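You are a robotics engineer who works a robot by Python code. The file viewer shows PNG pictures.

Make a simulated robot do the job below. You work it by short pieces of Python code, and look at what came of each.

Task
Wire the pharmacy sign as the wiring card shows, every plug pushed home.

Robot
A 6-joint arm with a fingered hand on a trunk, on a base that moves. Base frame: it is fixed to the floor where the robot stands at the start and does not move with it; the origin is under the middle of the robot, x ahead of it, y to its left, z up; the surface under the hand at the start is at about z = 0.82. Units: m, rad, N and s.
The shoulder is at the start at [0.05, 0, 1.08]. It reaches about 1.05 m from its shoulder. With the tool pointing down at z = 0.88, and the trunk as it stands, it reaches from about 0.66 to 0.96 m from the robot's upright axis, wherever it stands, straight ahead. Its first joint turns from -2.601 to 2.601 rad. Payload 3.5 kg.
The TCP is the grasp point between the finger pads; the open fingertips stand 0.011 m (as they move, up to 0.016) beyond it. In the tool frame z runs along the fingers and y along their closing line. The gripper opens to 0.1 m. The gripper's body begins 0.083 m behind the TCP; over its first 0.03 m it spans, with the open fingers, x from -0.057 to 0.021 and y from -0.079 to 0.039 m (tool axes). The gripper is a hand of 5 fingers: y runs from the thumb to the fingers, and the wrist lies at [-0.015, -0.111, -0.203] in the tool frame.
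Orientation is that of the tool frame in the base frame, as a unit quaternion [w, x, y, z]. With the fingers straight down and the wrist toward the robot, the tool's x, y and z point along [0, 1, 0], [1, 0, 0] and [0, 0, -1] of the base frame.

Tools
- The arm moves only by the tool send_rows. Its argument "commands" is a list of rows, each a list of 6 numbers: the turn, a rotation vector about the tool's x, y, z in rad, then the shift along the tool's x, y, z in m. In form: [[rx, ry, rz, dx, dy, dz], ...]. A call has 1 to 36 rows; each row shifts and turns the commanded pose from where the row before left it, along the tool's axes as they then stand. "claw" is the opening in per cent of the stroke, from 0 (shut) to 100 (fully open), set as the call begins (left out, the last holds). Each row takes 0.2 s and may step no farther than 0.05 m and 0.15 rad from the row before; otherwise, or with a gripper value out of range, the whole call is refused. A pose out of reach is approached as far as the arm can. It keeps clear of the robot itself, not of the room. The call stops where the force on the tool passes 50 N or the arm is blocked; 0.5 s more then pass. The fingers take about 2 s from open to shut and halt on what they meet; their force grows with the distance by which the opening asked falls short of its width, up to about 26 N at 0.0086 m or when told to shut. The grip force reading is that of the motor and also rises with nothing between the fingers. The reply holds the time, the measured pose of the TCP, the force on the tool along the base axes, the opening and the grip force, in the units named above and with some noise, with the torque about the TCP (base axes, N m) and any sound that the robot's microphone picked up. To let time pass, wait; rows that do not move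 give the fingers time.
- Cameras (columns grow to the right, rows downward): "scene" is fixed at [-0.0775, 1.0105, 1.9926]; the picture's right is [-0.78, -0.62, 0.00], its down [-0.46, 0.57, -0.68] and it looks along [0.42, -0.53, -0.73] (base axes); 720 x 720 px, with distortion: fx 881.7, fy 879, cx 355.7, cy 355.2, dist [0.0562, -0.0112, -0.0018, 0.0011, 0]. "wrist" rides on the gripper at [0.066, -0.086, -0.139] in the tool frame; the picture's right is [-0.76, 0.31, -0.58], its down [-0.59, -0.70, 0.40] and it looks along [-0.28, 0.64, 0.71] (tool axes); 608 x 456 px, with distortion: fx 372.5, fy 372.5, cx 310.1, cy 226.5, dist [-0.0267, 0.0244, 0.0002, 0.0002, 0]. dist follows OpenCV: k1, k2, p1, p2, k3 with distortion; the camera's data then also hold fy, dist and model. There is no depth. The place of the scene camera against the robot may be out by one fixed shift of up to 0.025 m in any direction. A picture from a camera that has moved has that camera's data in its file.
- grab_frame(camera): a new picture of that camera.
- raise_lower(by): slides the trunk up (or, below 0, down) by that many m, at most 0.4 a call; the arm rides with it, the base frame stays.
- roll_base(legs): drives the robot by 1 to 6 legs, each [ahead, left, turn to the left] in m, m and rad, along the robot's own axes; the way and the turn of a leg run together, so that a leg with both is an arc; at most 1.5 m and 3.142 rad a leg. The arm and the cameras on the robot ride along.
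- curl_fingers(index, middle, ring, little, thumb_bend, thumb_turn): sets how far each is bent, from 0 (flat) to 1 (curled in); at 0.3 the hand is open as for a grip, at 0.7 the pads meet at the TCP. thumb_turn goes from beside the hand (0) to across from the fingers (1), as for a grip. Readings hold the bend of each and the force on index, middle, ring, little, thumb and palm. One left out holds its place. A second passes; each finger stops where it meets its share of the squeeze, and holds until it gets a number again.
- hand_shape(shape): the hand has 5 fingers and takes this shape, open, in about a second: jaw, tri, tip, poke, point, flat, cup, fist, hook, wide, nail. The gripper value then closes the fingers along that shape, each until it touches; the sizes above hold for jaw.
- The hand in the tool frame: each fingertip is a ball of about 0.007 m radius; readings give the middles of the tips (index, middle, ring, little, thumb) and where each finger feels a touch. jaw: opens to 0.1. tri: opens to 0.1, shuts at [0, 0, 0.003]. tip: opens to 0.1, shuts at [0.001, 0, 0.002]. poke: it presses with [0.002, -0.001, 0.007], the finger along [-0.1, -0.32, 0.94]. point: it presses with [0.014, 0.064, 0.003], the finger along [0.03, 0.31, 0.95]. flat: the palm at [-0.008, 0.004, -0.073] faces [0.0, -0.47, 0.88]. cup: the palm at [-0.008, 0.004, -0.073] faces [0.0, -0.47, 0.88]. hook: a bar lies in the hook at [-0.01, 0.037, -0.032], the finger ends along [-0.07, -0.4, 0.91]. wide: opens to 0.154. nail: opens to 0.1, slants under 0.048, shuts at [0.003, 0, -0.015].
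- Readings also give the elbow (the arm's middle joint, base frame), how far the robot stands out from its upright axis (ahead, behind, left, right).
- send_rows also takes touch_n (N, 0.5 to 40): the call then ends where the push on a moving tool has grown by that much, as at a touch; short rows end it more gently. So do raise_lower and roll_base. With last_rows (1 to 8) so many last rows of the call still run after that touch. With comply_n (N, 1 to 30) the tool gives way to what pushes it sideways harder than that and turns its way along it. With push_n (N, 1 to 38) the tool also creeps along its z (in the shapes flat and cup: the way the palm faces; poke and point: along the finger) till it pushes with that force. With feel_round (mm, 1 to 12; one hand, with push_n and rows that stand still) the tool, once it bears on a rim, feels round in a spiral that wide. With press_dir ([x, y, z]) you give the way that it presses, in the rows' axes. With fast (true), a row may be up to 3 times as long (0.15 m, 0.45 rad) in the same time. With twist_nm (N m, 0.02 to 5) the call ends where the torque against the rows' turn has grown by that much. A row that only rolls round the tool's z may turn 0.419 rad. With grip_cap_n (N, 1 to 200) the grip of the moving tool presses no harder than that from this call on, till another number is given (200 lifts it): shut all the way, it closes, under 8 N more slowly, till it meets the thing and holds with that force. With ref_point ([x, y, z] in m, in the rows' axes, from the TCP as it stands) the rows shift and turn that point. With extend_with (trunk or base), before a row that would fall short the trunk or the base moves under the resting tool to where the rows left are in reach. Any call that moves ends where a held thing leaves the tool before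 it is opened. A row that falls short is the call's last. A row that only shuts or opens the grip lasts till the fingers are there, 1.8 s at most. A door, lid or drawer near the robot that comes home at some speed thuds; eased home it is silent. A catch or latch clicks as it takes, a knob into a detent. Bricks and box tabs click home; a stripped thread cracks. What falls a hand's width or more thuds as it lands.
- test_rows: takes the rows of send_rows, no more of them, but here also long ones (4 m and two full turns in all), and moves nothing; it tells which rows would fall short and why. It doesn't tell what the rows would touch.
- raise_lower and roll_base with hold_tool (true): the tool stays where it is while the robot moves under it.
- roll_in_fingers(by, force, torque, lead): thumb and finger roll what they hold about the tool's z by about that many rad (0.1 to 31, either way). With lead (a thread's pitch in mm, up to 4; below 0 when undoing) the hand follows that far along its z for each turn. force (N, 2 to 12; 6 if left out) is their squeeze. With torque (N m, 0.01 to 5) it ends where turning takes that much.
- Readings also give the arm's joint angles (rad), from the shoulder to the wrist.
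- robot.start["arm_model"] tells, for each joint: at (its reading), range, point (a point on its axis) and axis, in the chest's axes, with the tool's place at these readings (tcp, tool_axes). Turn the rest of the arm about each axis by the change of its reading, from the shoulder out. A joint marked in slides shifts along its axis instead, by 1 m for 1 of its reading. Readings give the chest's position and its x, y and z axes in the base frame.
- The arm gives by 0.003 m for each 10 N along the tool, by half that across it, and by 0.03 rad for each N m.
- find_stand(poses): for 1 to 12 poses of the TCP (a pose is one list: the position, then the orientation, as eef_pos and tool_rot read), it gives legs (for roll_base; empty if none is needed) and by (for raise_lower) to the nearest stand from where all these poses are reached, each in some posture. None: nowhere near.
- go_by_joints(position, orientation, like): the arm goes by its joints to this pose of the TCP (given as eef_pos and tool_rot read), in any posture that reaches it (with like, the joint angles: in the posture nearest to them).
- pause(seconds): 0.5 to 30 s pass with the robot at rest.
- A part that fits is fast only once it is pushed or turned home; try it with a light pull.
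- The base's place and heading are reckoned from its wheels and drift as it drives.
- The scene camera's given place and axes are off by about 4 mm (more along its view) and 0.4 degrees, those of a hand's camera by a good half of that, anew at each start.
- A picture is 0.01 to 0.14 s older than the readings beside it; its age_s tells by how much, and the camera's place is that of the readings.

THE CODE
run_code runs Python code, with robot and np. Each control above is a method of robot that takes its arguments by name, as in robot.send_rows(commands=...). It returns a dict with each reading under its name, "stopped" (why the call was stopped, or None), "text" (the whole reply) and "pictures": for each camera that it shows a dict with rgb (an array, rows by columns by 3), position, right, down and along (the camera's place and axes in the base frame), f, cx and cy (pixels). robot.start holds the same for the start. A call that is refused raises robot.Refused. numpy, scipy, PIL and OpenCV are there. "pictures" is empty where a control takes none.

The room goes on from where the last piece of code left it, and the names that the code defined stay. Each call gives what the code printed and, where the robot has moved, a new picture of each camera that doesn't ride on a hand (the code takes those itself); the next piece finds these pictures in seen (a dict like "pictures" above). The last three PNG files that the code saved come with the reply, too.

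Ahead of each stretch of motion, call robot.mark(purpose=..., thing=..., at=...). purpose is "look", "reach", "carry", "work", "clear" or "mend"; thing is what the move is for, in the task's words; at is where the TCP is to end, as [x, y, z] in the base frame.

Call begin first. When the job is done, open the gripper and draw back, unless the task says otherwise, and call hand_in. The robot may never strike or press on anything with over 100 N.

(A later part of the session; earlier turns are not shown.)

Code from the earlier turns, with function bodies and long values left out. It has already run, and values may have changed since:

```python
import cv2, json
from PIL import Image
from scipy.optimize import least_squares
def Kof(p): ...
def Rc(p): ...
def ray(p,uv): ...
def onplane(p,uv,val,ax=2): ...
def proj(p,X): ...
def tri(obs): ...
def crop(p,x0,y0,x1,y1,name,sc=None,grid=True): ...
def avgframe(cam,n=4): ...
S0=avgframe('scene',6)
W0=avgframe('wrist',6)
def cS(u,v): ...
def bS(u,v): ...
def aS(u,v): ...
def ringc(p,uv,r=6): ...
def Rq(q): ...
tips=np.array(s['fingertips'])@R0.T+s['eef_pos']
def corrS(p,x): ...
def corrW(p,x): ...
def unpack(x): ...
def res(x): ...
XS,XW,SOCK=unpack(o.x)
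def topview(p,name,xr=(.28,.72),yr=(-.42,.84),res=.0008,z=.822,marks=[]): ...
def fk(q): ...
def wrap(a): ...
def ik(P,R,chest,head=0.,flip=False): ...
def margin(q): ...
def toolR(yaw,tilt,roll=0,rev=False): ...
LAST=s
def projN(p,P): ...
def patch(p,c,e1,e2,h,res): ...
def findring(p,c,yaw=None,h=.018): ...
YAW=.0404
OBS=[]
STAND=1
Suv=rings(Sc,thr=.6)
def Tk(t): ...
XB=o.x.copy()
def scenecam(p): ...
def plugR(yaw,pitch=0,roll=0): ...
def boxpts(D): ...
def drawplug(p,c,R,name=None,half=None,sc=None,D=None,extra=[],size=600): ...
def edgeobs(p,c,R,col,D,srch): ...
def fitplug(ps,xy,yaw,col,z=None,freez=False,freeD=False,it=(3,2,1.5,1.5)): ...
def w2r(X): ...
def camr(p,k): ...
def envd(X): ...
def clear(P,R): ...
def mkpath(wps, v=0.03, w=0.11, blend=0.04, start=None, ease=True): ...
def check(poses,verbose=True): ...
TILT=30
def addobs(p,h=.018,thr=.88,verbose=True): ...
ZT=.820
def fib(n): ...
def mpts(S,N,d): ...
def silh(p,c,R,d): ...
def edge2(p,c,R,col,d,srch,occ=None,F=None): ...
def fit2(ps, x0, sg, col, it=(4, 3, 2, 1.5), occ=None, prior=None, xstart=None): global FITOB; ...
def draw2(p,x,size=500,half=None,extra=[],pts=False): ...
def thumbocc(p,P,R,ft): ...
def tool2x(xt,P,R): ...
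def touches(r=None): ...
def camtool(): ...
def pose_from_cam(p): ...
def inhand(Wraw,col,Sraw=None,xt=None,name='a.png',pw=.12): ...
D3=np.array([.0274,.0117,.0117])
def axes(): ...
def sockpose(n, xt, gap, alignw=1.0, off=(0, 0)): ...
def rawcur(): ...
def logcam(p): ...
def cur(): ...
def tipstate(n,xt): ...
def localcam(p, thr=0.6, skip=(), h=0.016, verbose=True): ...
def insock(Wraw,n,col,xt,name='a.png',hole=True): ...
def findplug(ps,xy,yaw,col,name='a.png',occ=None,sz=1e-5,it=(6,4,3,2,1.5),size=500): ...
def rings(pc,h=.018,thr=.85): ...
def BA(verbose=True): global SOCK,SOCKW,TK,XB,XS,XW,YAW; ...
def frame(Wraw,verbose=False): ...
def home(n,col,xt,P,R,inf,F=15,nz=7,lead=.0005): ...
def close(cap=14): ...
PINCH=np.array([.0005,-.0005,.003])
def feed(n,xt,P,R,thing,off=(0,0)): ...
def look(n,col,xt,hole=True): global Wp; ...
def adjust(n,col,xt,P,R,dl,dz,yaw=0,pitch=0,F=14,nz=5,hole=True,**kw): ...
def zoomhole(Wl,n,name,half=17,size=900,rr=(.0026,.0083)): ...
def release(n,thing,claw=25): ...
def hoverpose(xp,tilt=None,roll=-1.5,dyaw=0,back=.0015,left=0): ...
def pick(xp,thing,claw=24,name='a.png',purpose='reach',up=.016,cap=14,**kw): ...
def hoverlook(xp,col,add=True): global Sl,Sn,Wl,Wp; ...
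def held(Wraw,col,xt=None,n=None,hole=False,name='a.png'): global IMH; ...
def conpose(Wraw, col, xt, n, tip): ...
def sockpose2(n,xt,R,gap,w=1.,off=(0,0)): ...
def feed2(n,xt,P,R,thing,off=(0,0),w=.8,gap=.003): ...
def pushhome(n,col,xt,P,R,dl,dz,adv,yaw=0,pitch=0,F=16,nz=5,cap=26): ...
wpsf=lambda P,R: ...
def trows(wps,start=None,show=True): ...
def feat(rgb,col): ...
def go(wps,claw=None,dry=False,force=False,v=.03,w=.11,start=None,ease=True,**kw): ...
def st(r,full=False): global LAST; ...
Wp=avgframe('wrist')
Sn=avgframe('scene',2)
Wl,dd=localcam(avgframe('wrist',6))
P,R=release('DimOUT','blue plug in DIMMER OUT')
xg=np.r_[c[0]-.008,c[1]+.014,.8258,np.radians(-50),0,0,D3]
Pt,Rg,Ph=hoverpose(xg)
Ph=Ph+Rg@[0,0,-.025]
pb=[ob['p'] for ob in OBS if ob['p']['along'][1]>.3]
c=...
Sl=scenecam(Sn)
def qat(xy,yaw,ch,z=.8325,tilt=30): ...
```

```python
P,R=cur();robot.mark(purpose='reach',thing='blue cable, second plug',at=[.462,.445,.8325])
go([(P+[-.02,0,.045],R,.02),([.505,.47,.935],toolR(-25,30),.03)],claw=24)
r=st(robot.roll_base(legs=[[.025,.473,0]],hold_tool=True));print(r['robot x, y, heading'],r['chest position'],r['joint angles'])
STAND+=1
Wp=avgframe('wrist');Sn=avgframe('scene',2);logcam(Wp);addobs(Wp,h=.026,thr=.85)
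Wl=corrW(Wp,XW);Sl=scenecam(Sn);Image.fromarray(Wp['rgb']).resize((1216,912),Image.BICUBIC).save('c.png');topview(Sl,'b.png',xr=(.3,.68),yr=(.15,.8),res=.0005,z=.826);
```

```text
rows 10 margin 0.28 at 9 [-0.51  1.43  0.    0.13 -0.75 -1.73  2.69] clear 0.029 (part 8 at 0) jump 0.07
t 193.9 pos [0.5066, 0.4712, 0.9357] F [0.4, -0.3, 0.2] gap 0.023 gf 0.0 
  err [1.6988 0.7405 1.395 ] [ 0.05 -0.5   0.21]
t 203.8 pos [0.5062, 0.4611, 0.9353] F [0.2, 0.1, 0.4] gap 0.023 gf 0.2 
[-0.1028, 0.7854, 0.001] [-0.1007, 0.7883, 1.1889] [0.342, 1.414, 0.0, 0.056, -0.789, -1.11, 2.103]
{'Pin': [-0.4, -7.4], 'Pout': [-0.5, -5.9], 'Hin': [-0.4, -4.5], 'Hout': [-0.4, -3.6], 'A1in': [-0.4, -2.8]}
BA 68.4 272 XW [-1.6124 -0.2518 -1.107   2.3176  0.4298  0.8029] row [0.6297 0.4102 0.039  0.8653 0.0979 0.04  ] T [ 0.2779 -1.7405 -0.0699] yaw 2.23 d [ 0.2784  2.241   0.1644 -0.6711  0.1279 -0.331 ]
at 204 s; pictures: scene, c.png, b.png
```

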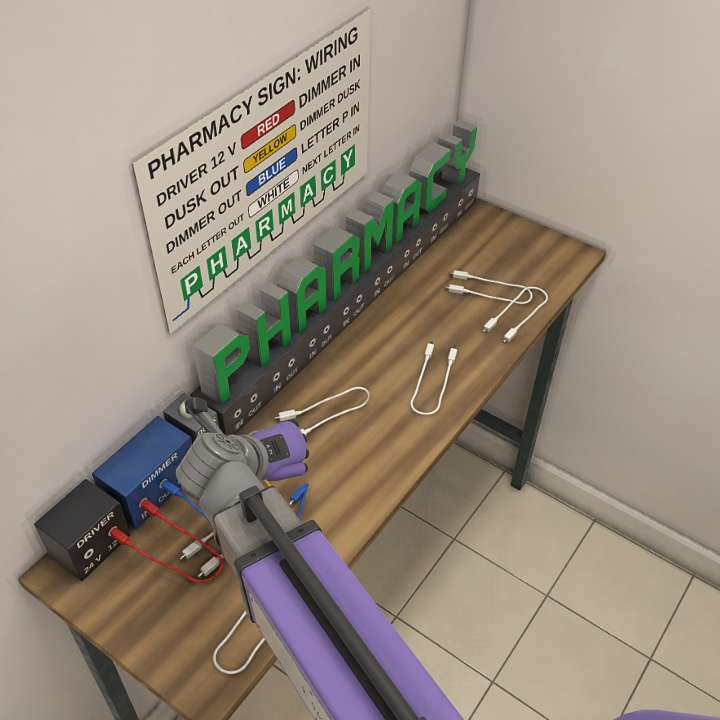

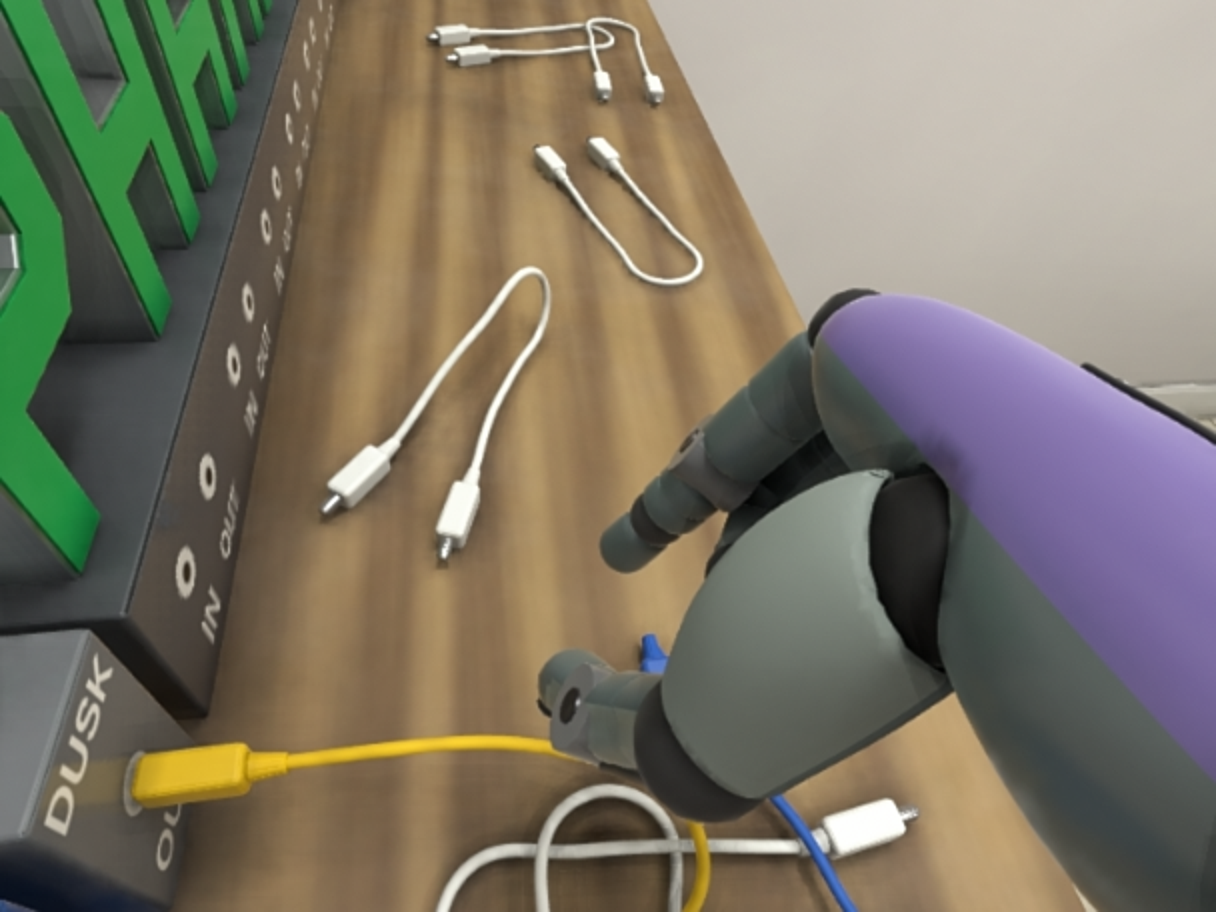

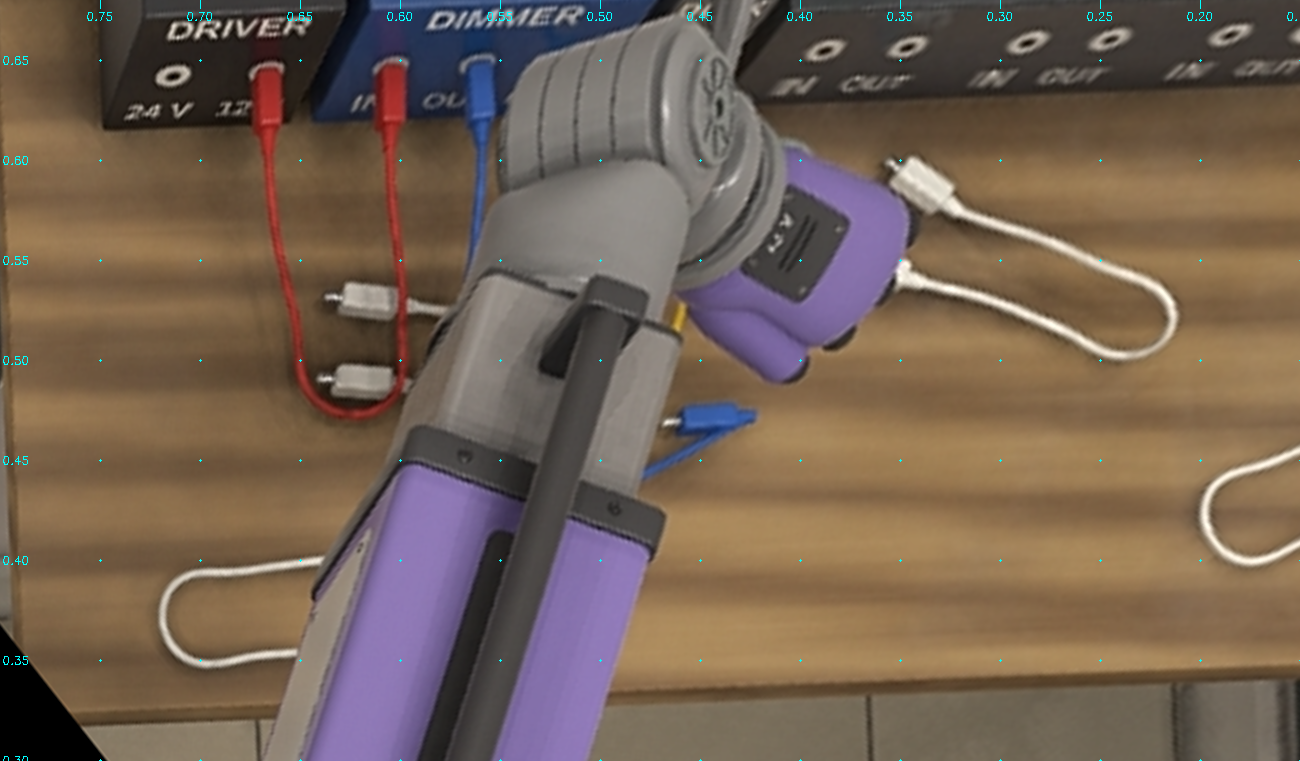

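```python
import inspect
TS=[XB[24+3*i:27+3*i].copy() for i in range(STAND)]
print(TS,len(OBS),[o['k'] for o in OBS])
def BA(verbose=True,nf=15,lin=False):
    global XB,XS,XW,SOCK,YAW,TK,SOCKW
    ns=STAND;no=len(OBS)
    while len(TS)<ns:TS.append(TS[-1].copy())
    def split(x):
        return x[:24],[np.zeros(3)]+[x[24+3*i:27+3*i] for i in range(ns)],x[24+3*ns:].reshape(no,6)
    def f(x):
        b,ts,ds=split(x);xs,xw,P=unpack(b);a=corrS(S0,xs);r=[]
        r.append(((projN(a,np.array([P[n] for n in Suv]))-np.array(list(Suv.values())))/.15).ravel())
        r+=[(projN(a,tips[0])-(557.9,73.6))/1.,(projN(a,tips[4])-(622.3,97.3))/1.]
        c=corrW(W0,xw)
        for i,uv in [(0,(327.5,213)),(1,(346.5,232.5)),(2,(371.5,245.5))]: r.append((projN(c,tips[i])-uv)/2.5)
        for ob,d in zip(OBS,ds):
            R,t=Tk(ts[ob['k']]);c=corrW(ob['p'],xw+d)
            X=np.array([P[n] for n in ob['uv']])@R.T+t
            r.append(((projN(c,X)-np.array(list(ob['uv'].values())))/.25).ravel())
            r+=[d[:3]/.0007,d[3:]/.0018]
        r+=[xs[:3]/.014,xs[3:]/.005,xw[:3]/.002,xw[3:]/.003]
        for t in ts[1:]:r.append(t/np.array([.02,.02,.02]))
        return np.concatenate(r)
    x0=np.r_[XB[:24],np.concatenate(TS),np.concatenate([o.get('d',np.zeros(6)) for o in OBS])]
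    if lin:x0=least_squares(f,x0,x_scale=.003,max_nfev=10).x
    o=least_squares(f,x0,x_scale=.003,loss='soft_l1',f_scale=2.,max_nfev=nf);XB=o.x
    b,ts,ds=split(XB);XS,XW,SOCKW=unpack(b);TK=Tk(ts[STAND]);SOCK={n:TK[0]@v+TK[1] for n,v in SOCKW.items()};YAW=b[14]+ts[STAND][2]
    TS[:]=[t.copy() for t in ts[1:]]
    for ob,d in zip(OBS,ds):ob['d']=d.copy()
    if verbose:print('BA',round(o.cost,1),len(o.fun),'XW',XW*1000,'row',b[12:18],'T',ts[-1]*1000,'yaw',round(np.degrees(YAW),2),'d',ds[-1]*1000)
import time;t0=time.time()
BA(True,30,True);print(time.time()-t0,TS)
print({n:v.round(4).tolist() for n,v in SOCK.items()})
print(OBS[-1]['uv'])
c=corrW(OBS[-1]['p'],XW+OBS[-1]['d']);print({n:(u-projN(c,SOCK[n])).round(2).tolist() for n,u in OBS[-1]['uv'].items()})
Sl=scenecam(Sn);Wl=corrW(Wp,XW)
Image.fromarray(Wp['rgb']).resize((1216,912),Image.BICUBIC).save('c.png')
topview(Sl,'a.png',xr=(.30,.70),yr=(.15,.80),res=.0005)
```

```text
[array([ 0.0001, -0.0009,  0.0001]), array([ 0.0003, -0.0017, -0.0001])] 13 [0, 1, 1, 1, 1, 1, 1, 1, 1, 1, 1, 1, 2]
BA 19.4 272 XW [-1.7914 -1.3471 -1.4395  2.759   0.0975  1.0319] row [0.6297 0.4138 0.0396 0.8659 0.0979 0.0399] T [  1.9943 -10.993   -1.6897] yaw 2.17 d [ 0.0446 -0.2127 -0.2762  0.9773 -0.2241  0.3156]
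1.3194949626922607 [array([ 0.0005, -0.0048, -0.0005]), array([ 0.002 , -0.011 , -0.0017])]
{'D24': [0.6202, 0.7173, 0.8659], 'D12': [0.6219, 0.6725, 0.8659], 'DimIN': [0.6241, 0.6126, 0.8659], 'DimOUT': [0.6257, 0.5706, 0.8659], 'DimDUSK': [0.6273, 0.5289, 0.8659], 'DuskOUT': [0.6296, 0.4688, 0.8659], 'Pin': [0.6321, 0.4027, 0.8659], 'Pout': [0.6336, 0.3628, 0.8659], 'Hin': [0.6358, 0.3049, 0.8659], 'Hout': [0.6373, 0.265, 0.8659], 'A1in': [0.6395, 0.2071, 0.8659], 'A1out': [0.641, 0.1672, 0.8659], 'Rin': [0.6432, 0.1092, 0.8659], 'Rout': [0.6448, 0.0693, 0.8659], 'Min': [0.6469, 0.0114, 0.8659], 'Mout': [0.6485, -0.0285, 0.8659], 'A2in': [0.6507, -0.0864, 0.8659], 'A2out': [0.6522, -0.1264, 0.8659], 'Cin': [0.6544, -0.1843, 0.8659], 'Cout': [0.6559, -0.2242, 0.8659], 'Yin': [0.6581, -0.2821, 0.8659], 'Yout': [0.6596, -0.322, 0.8659]}
{'Pin': array([ 92.6568, 285.6363]), 'Pout': array([103.6776, 237.7298]), 'Hin': array([116.601 , 181.9313]), 'Hout': array([123.9082, 150.7584]), 'A1in': array([132.7302, 113.0043])}
{'Pin': [0.01, -0.07], 'Pout': [-0.02, 0.05], 'Hin': [0.0, -0.02], 'Hout': [0.02, 0.06], 'A1in': [-0.01, 0.04]}
at 204 s; pictures: c.png, a.png
```

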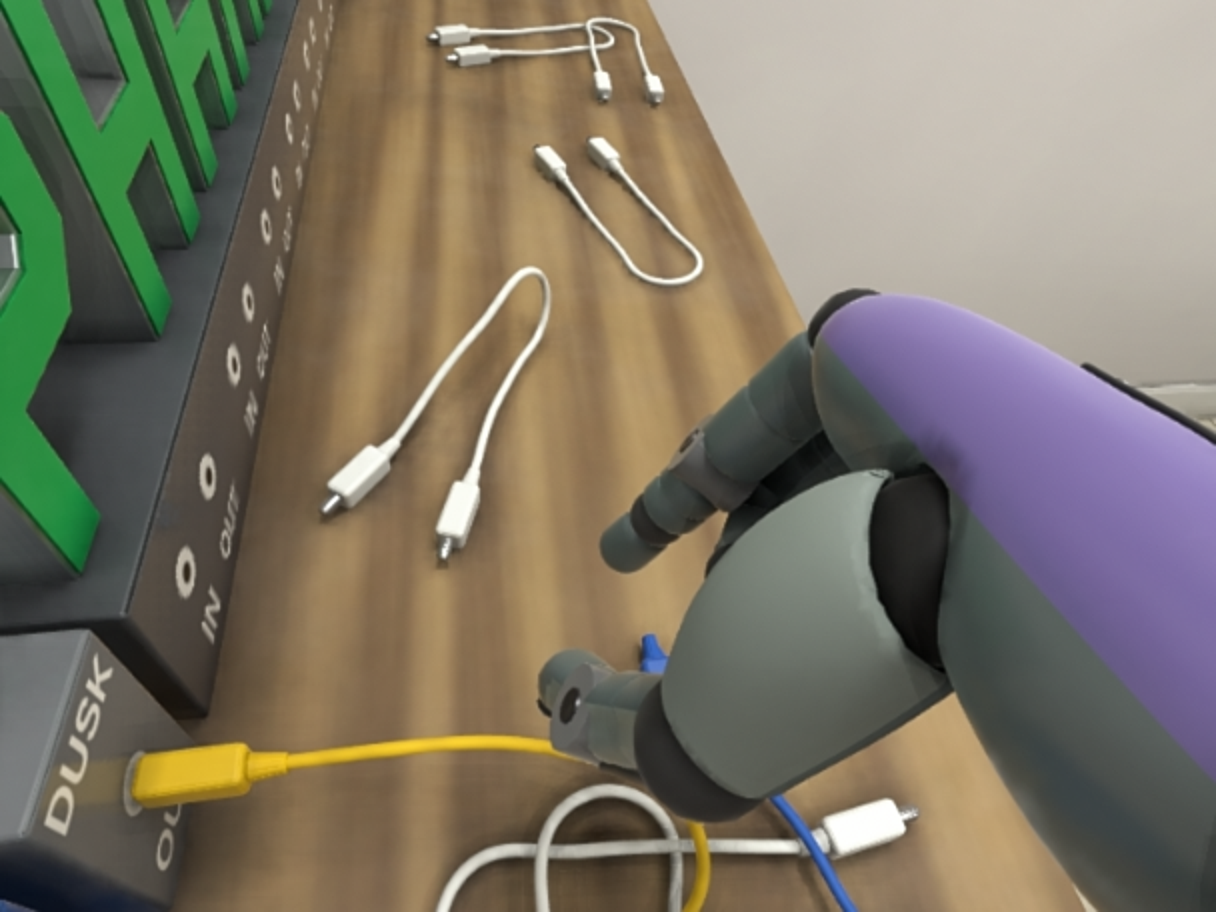

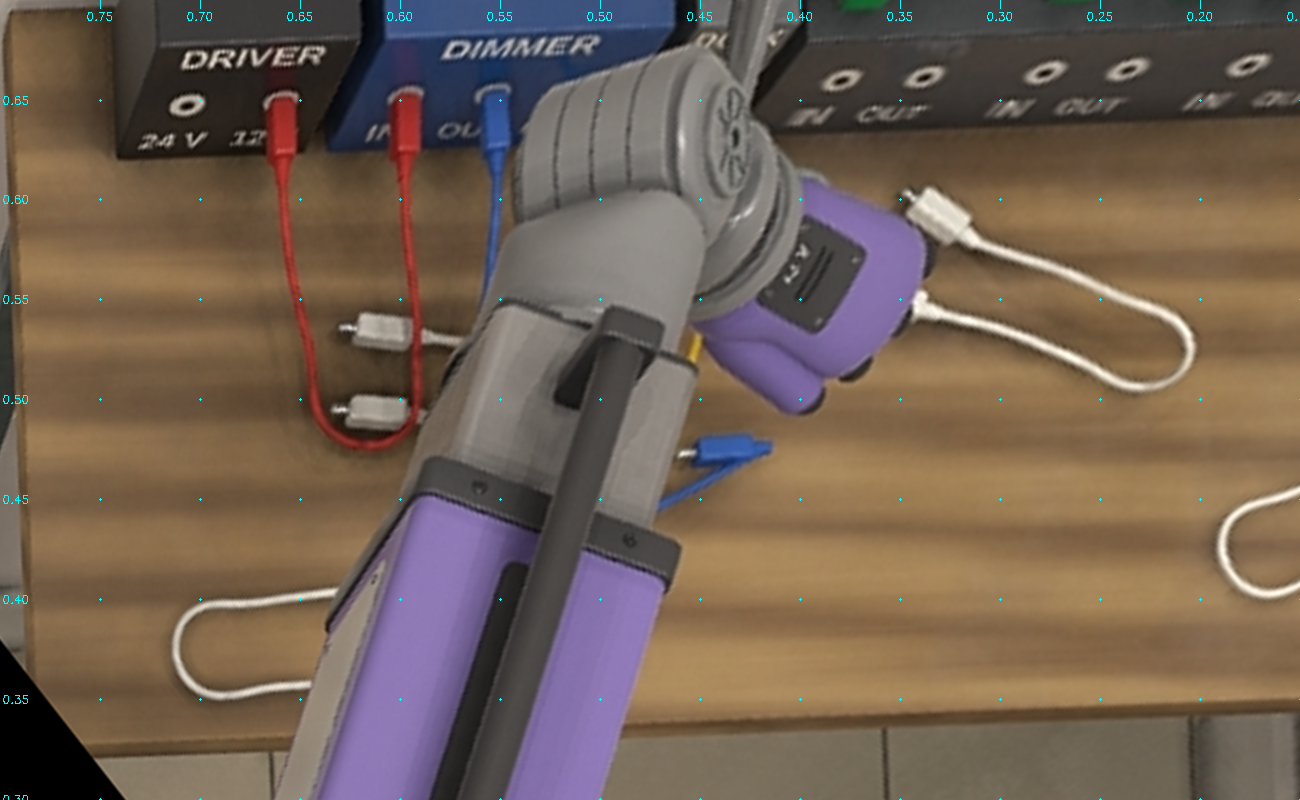

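```python
Sn=avgframe('scene',8);Sl=scenecam(Sn)
u=projN(Sl,np.array([.472,.44,.826]));print(u)
c=cv2.resize(np.ascontiguousarray(Sn['rgb'][int(u[1])-35:int(u[1])+35,int(u[0])-35:int(u[0])+35]),None,fx=10,fy=10,interpolation=cv2.INTER_LANCZOS4)
w=cv2.resize(np.ascontiguousarray(Wp['rgb'][300:456,280:436]),(700,700),interpolation=cv2.INTER_LANCZOS4)
Image.fromarray(np.hstack([c,w])).save('b.png')
xp=findplug([Sl],(.473,.44),90,'blue')
print(projN(Wl,xp[:3]),projN(Wl,xp[:3]-plugR(xp[3])[:,0]*.023), Wl['position'])
```

```text
[298.6354 493.8497]
plug [0.4731 0.44   0.8258] yaw 91.9 0.19 38
[329.8192 346.2621] [324.1646 317.8154] [0.5325 0.5427 1.0902]
at 204 s; pictures: b.png, a.png
```

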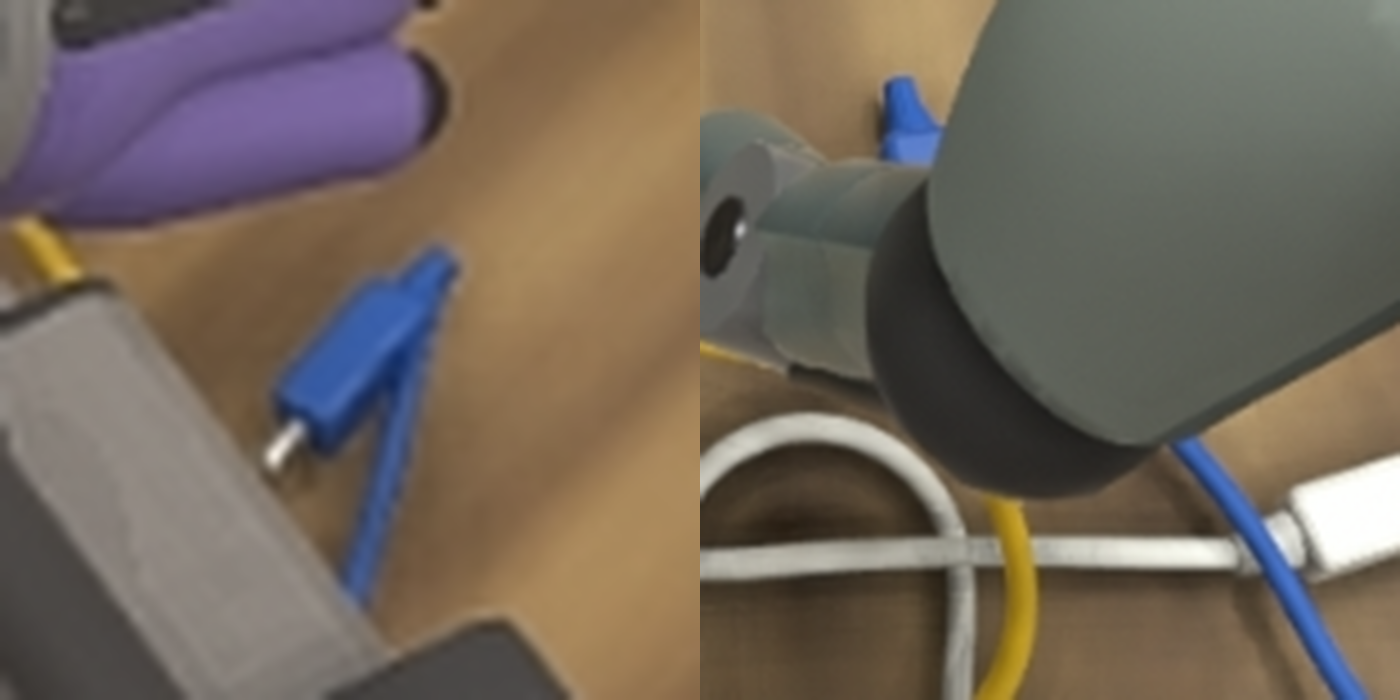

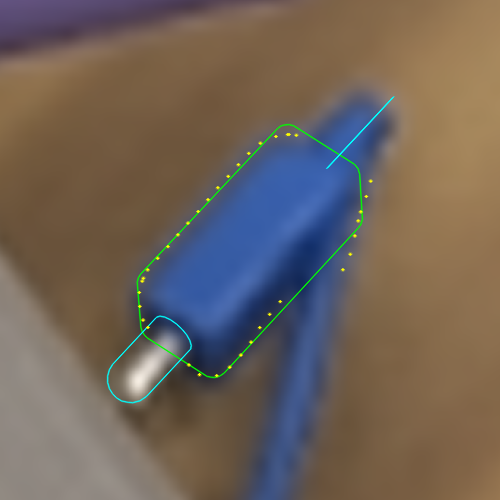

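```python
u0=np.array([int(u[0])-35,int(u[1])-35])
cs=[u0+(np.array(a)+.5)/10-.5 for a in [(440,265),(415,360),(392,460),(358,595)]]
for z in (.822,.826,.83,.835,.84,.85):
    print(z,[onplane(Sl,a,z)[:2].round(4).tolist() for a in cs])
cw=[np.array([280,300])+(np.array(a)+.5)*156/700-.5 for a in [(1183-700,440),(1215-700,490),(1260-700,555),(1300-700,630),(1340-700,698)]]
for z in (.822,.826,.83,.835,.84,.85):
    print(z,[onplane(Wl,a,z)[:2].round(4).tolist() for a in cw])
print(onplane(Wl,np.array([280,300])+np.array([200,80])*156/700,.826))
print(PINCH,LAST['fingertips'])
```

```text
0.822 [[0.4761, 0.4166], [0.4677, 0.4324], [0.4585, 0.4486], [0.4468, 0.4701]]
0.826 [[0.4742, 0.4186], [0.4658, 0.4344], [0.4567, 0.4504], [0.445, 0.4719]]
0.83 [[0.4723, 0.4206], [0.4639, 0.4363], [0.4549, 0.4523], [0.4432, 0.4737]]
0.835 [[0.47, 0.423], [0.4616, 0.4388], [0.4526, 0.4547], [0.441, 0.476]]
0.84 [[0.4676, 0.4255], [0.4593, 0.4412], [0.4503, 0.457], [0.4388, 0.4783]]
0.85 [[0.4628, 0.4305], [0.4546, 0.446], [0.4457, 0.4618], [0.4343, 0.4828]]
0.822 [[0.4375, 0.4787], [0.4344, 0.4863], [0.4299, 0.4959], [0.4268, 0.5064], [0.4235, 0.5154]]
0.826 [[0.4389, 0.4797], [0.4358, 0.4872], [0.4314, 0.4966], [0.4283, 0.5069], [0.4251, 0.5158]]
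0.83 [[0.4403, 0.4806], [0.4373, 0.488], [0.4329, 0.4973], [0.4299, 0.5074], [0.4267, 0.5162]]
0.835 [[0.4421, 0.4818], [0.4391, 0.4891], [0.4349, 0.4982], [0.4319, 0.5081], [0.4288, 0.5167]]
0.84 [[0.4439, 0.483], [0.4409, 0.4901], [0.4368, 0.4991], [0.4339, 0.5088], [0.4308, 0.5173]]
0.85 [[0.4474, 0.4854], [0.4446, 0.4922], [0.4406, 0.5008], [0.4378, 0.5102], [0.4349, 0.5183]]
[0.4736 0.4171 0.826 ]
[ 0.0005 -0.0005  0.003 ] [[0.0003, 0.0193, 0.0035], [-0.0075, -0.0121, -0.0317], [-0.024, -0.0169, -0.0411], [-0.0333, -0.0164, -0.0484], [-0.0005, -0.0202, 0.0034]]
at 204 s; pictures: none, as the robot has not moved
```

```python
print(ZT,TILT)
TH=np.array(LAST['fingertips'][4]);Rg=toolR(62,30,-1.5)
M=plugR(xp[3]);T0=xp[:3]+M[:,0]*.022+M[:,1]*.012
Pd=T0-Rg@TH;Pd[2]=.8355;Ph=Pd+Rg@np.array([-.008,-.002,-.036]);print(T0,Pd,Ph)
P,R=cur()
wps=[((P+Ph)/2+[0,0,.01],toolR(20,30)),(Ph,Rg)]
if go(wps,dry=True):
    robot.mark(purpose='reach',thing='free plug of the blue cable',at=Pd.tolist())
    go(wps,w=.13)
    xp=hoverlook(xp,'blue')
```

```text
0.82 30
[0.4604 0.4616 0.8258] [0.4776 0.451  0.8355] [0.4635 0.4303 0.8626]
rows 17 margin 0.05 at 7 [ 0.59  1.34  0.    0.01 -0.18 -0.55  1.01] clear 0.039 (part 7 at 16) jump 0.28
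rows 14 margin 0.05 at 5 [ 0.56  1.35  0.    0.01 -0.32 -0.58  1.2 ] clear 0.039 (part 7 at 13) jump 0.35
t 207.6 pos [0.463, 0.4309, 0.8628] F [-0.6, 1.0, 0.0] gap 0.023 gf 0.2 
  err [-1.7244  1.6256  0.6289] [-0.02  0.02 -0.09]
plug [0.4724 0.4416 0.8258] yaw 94.1 0.12 79
at 208 s; pictures: scene, c.png, a.png
```

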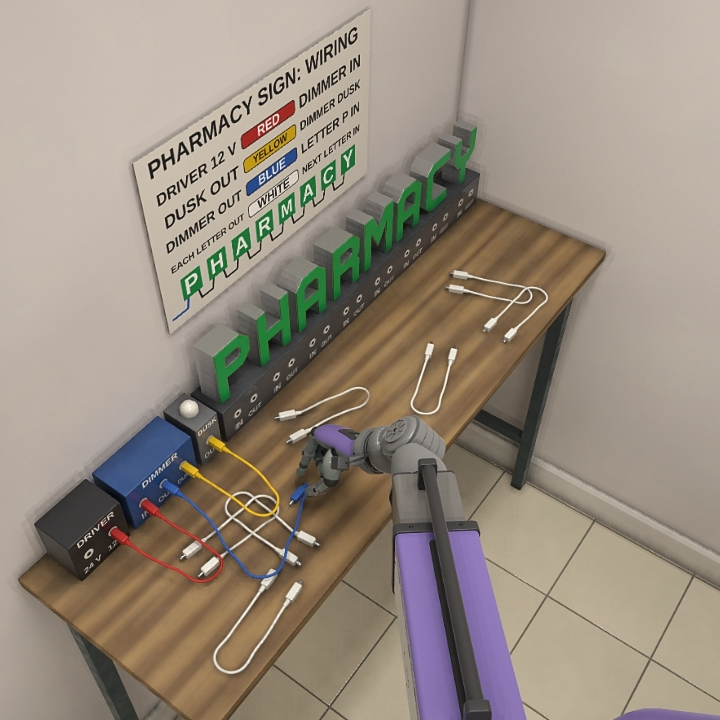

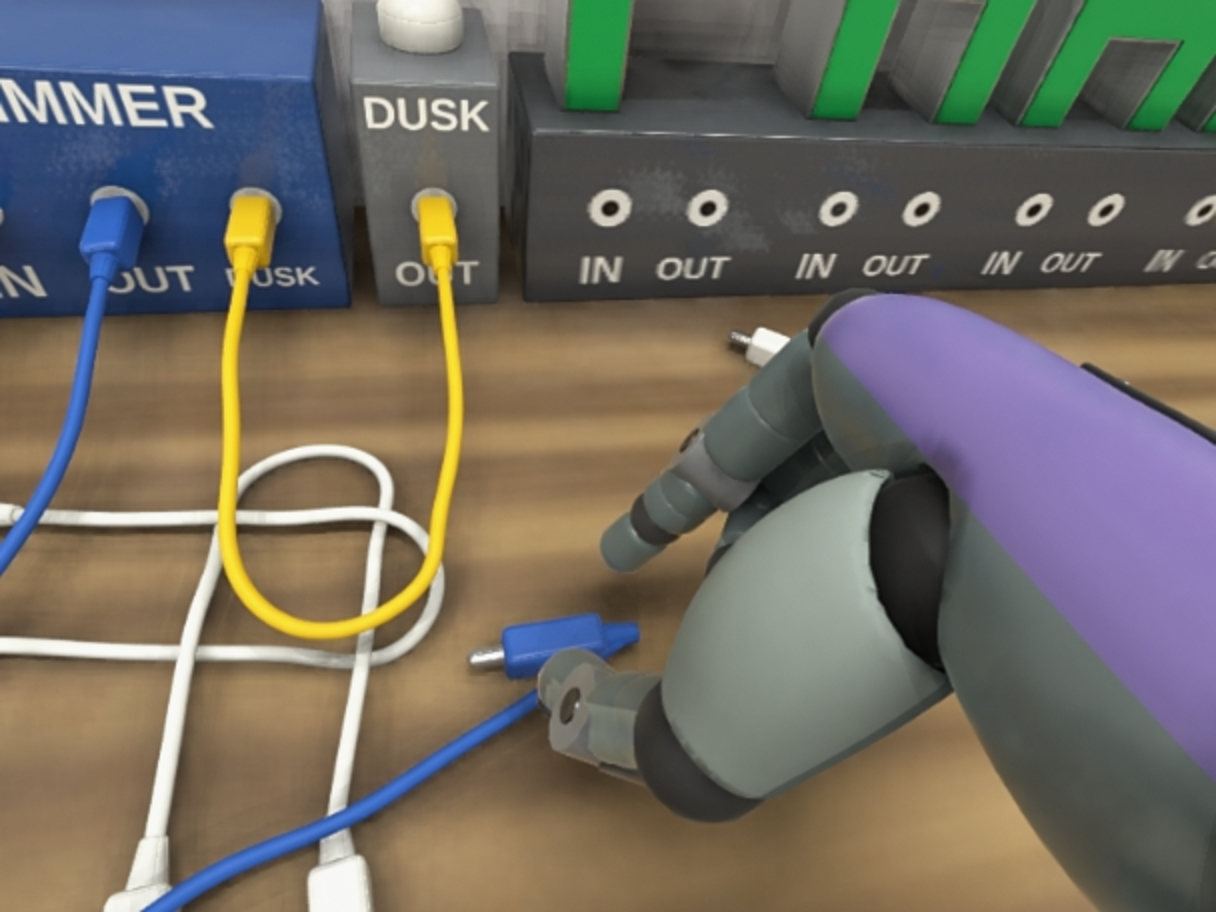

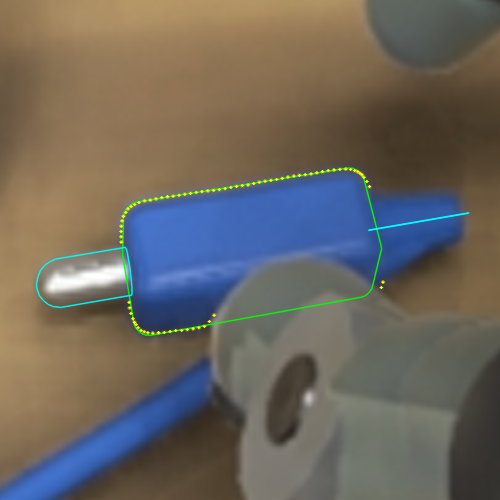

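```python
M=plugR(xp[3])
for z in (.826,.83):
    print(z,[(M.T@(onplane(Wl,np.array(a)/2,z)-xp[:3])*1000)[:2].round(1).tolist() for a in [(535,701),(500,722),(450,751),(400,788),(340,820)]])
print(cur()[0],LAST['eef_pos'],pose_from_cam(Wp)[0])
```

```text
0.826 [[7.6, 15.1], [17.4, 18.8], [30.4, 23.7], [42.8, 30.0], [56.4, 34.4]]
0.83 [[8.1, 16.7], [17.6, 20.4], [30.4, 25.1], [42.5, 31.4], [55.9, 35.6]]
[0.4617 0.4319 0.8632] [0.463, 0.4309, 0.8628] [0.4617 0.4319 0.8632]
at 208 s; pictures: none, as the robot has not moved
```

```python
def thumbat(T,Rg,z=.8352):
    P=T-Rg@TH;P[2]=z;return P
piv=xp[:3]-M[:,0]*.015
wps=[(thumbat(xp[:3]+M@[.023,.0118,0],Rg,.851),Rg,.012),(thumbat(xp[:3]+M@[.023,.0118,0],Rg),Rg,.006)]
for a,yy in((12,61),(25,59),(38,57)):
    R1=toolR(yy,30,-1.5);wps.append((thumbat(piv+plugR(xp[3]-np.radians(a))@[.0375,.0093,0],R1),R1,.005))
robot.mark(purpose='work',thing='free plug of the blue cable (turn it away from its cable)',at=wps[-1][0].tolist())
go(wps,ease=False,touch_n=3.0);print(LAST['finger forces'])
Wp=avgframe('wrist');Wl=corrW(Wp,XW);Image.fromarray(Wp['rgb']).resize((1216,912),Image.BICUBIC).save('c.png')
```

```text
rows 11 margin 0.39 at 1 [ 0.81  1.26  0.    0.08  0.85 -0.87 -0.59] clear 0.012 (part 7 at 5) jump 0.03
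t 210.9 pos [0.5041, 0.4502, 0.8346] F [0.6, 0.1, -0.2] gap 0.0231 gf 0.1 
  err [ 0.2284 -1.7147 -0.4268] [-0.    0.2   0.24]
[0.1, 0.1, 0.1, 0.0, 0.2, 0.0]
at 211 s; pictures: scene, c.png
```

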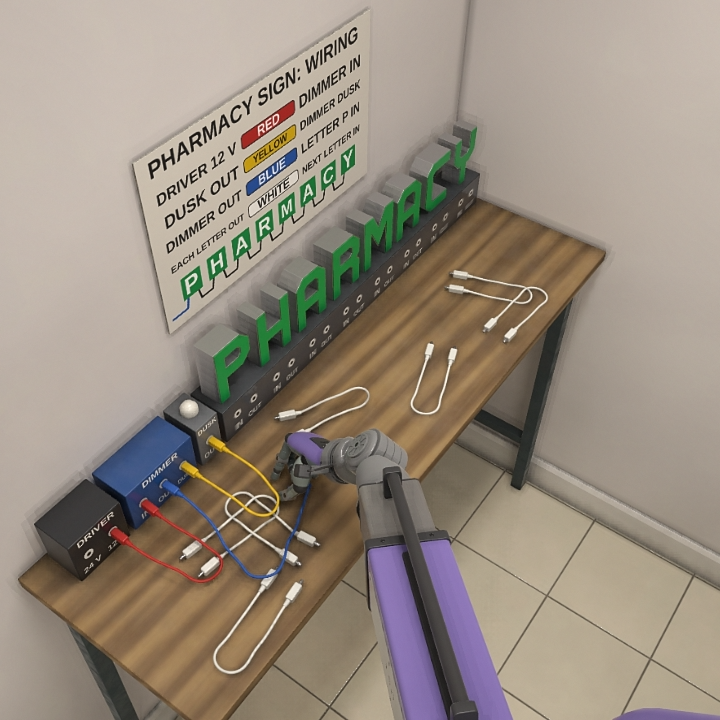

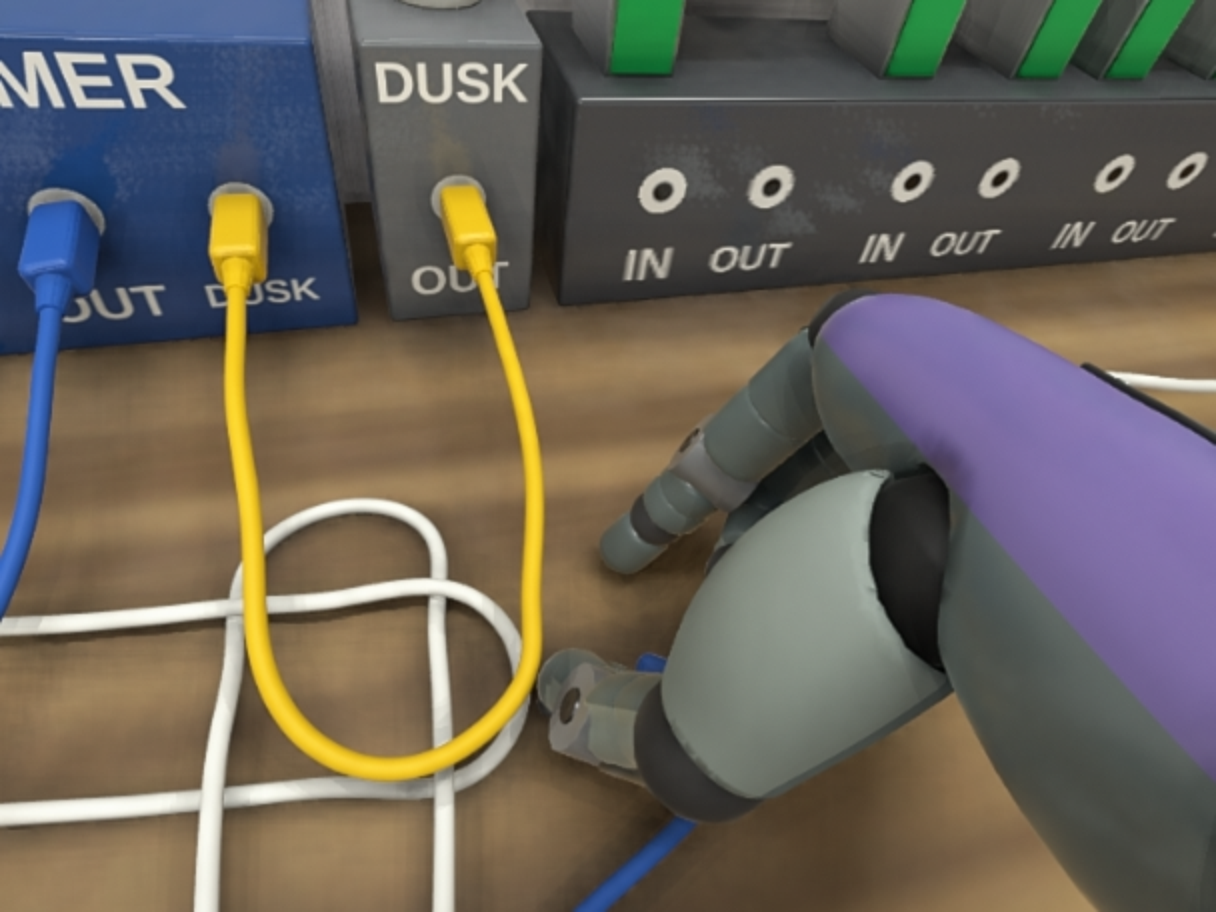

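```python
xe=xp.copy();xe[3]=xp[3]-np.radians(38);xe[:3]=piv+plugR(xe[3])[:,0]*.015
print(xe[:4])
Sn=avgframe('scene',6);Sl=scenecam(Sn)
Image.fromarray(np.hstack([draw2(Wl,xe,700,half=60),draw2(Sl,xe,700,half=30)])).save('a.png')
```

```text
[0.4818 0.4391 0.8258 0.9794]
at 211 s; pictures: a.png
```

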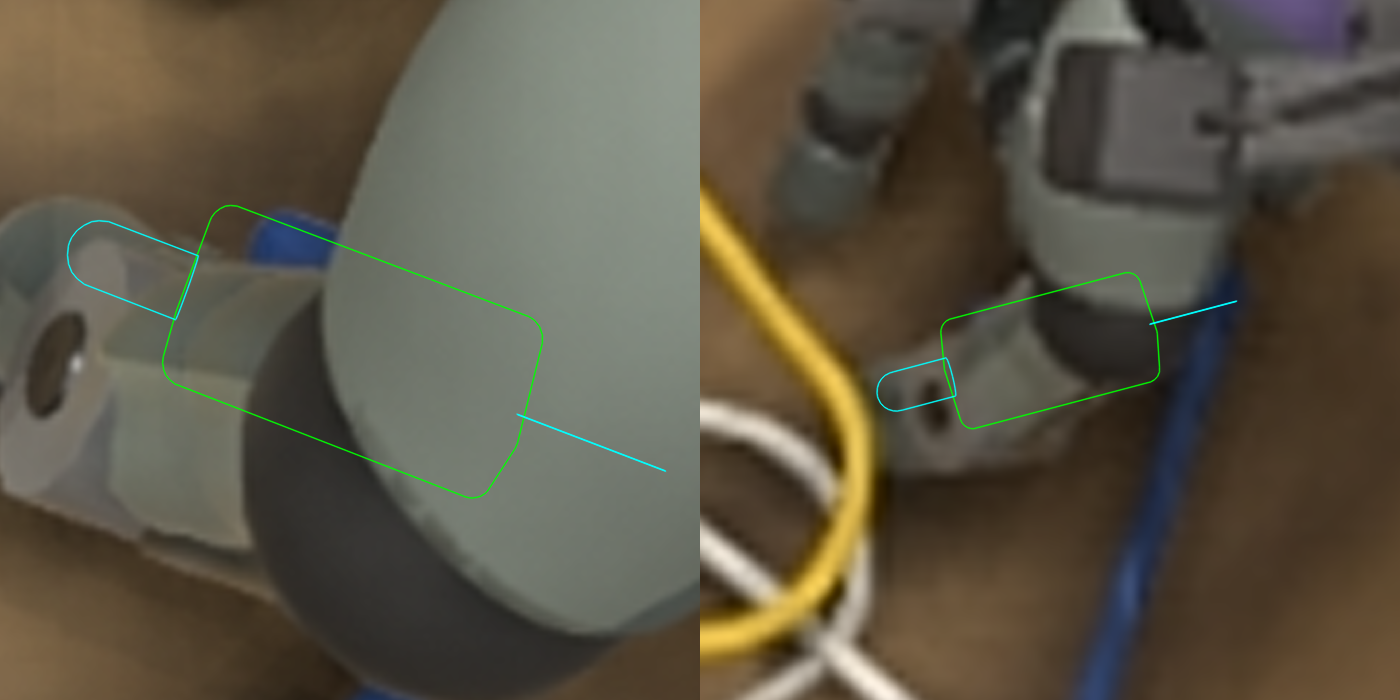

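```python
xe[:3]+=plugR(xe[3])@[-.0035,-.001,0]
Pt,Rg,Ph=hoverpose(xe);P,R=cur();Me=plugR(xe[3])
robot.mark(purpose='reach',thing='free plug of the blue cable',at=Pt.tolist())
go([(P+Me[:,1]*.006+[0,0,.004],Rg,.006),(Pt+[0,0,.014]-Me[:,0]*.003,Rg,.008)],ease=False)
Wp=avgframe('wrist');Wl,P,R=frame(Wp);Image.fromarray(Wp['rgb']).resize((1216,912),Image.BICUBIC).save('c.png')
xq=findplug([Wl],xe[:2],np.degrees(xe[3]),'blue',occ=[thumbocc(Wl,P,R,LAST['fingertips'])])
```

```text
rows 6 margin 0.41 at 5 [ 0.81  1.25  0.    0.08  0.83 -0.79 -0.51] clear 0.014 (part 7 at 0) jump 0.01
t 212.5 pos [0.4798, 0.431, 0.8457] F [0.1, -0.1, -0.5] gap 0.0231 gf 0.0 
  err [1.2835 0.1015 0.0647] [0.05 0.06 0.12]
plug [0.4812 0.4358 0.8258] yaw 58.8 0.08 75
at 213 s; pictures: scene, c.png, a.png
```

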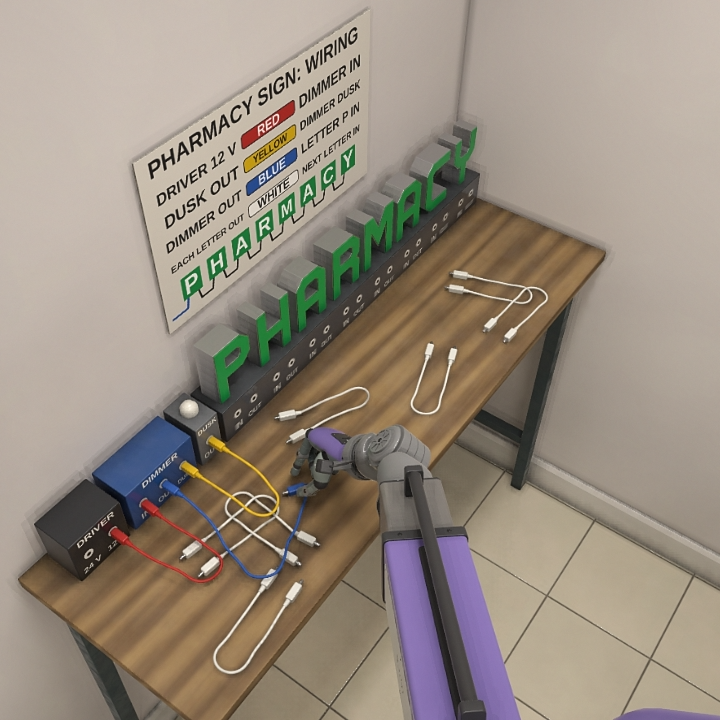

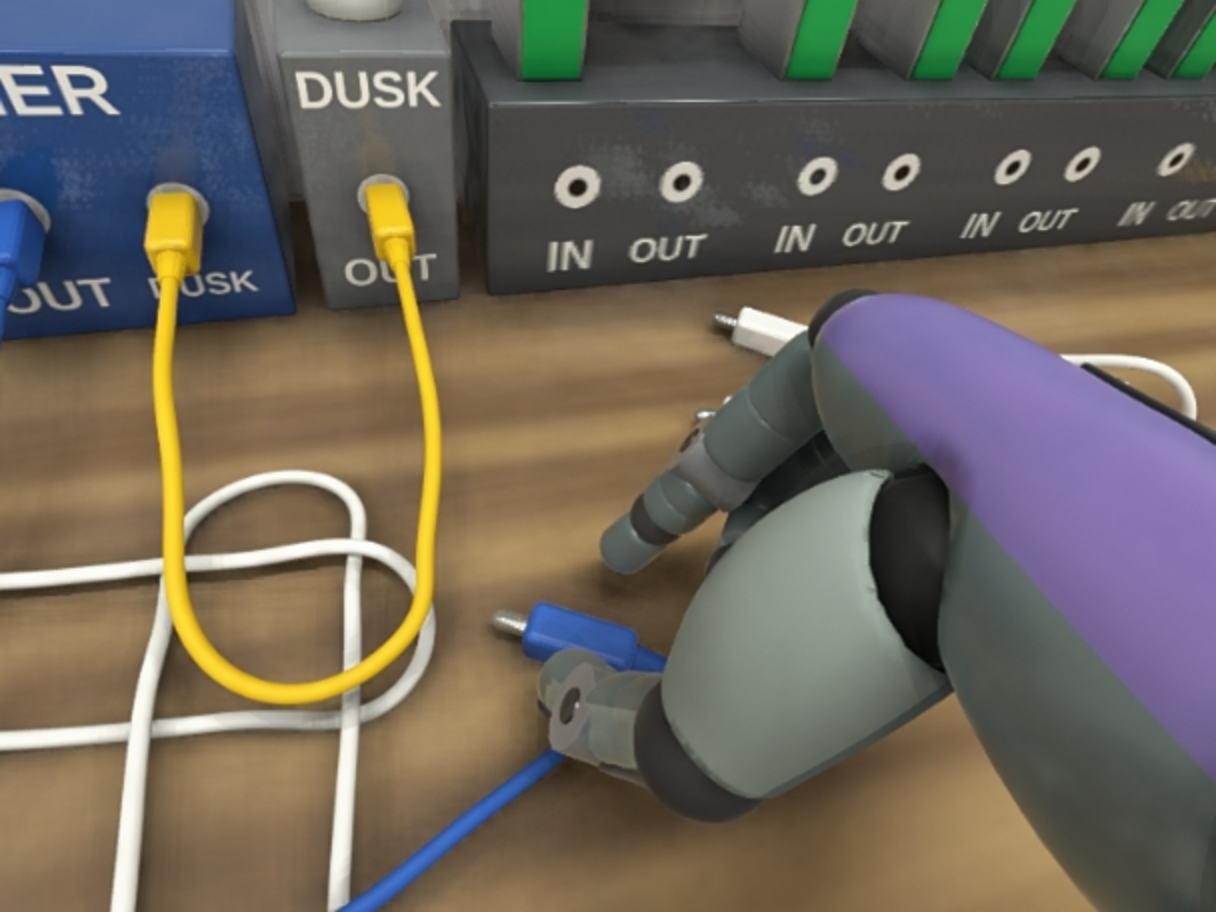

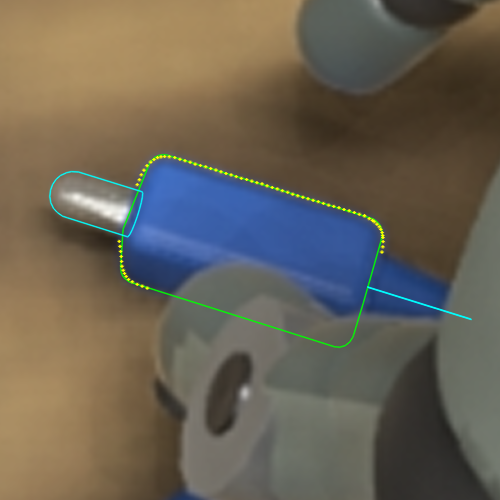

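```python
xp=xq;M=plugR(xp[3])
cc=np.array([(M.T@(onplane(Wl,np.array(a)/2,.827)-xp[:3])*1000)[:2] for a in [(555,757),(500,797),(450,833)]]);print(cc.round(1))
a=np.array([-23,0]);v=(cc[0]-a)/np.linalg.norm(cc[0]-a);t=np.array([-.5,16.8])-a;dist=v[1]*t[0]-v[0]*t[1];print('thumb to cable',dist)
if dist>8:
    ok=pick(xp,'free plug of the blue cable',claw=18,cap=20,back=.0005,left=-.0005,up=.008);print(ok)
```

```text
[[-3.5 29.7]
 [ 5.2 41.6]
 [12.5 51.5]]
thumb to cable 9.601357684690752
rows 7 margin 0.44 at 0 [ 0.81  1.25  0.    0.09  0.84 -0.81 -0.54] clear 0.003 (part 7 at 6) jump 0.03
t 214.3 pos [0.4798, 0.4347, 0.8334] F [0.1, -0.3, -0.7] gap 0.0236 gf 0.0 STOP stopped in row 6: the force on the tool changed by as much as 
  err [-0.1815  0.8485  5.9535] [ 0.01 -0.45 -0.31]
[0.0, 0.0, 0.1, 0.1, 0.1, 0.1] TCP z 0.8330
t 217.3 pos [0.482, 0.4334, 0.8325] F [-0.3, 0.1, 2.4] gap 0.0147 gf 20.3 
[16.6, 0.0, 0.0, 0.1, 16.8, 0.0] [0.0018, 0.018, 0.0041] [0.0016, -0.0032, 0.002]
True
at 217 s; pictures: scene, a.png
```

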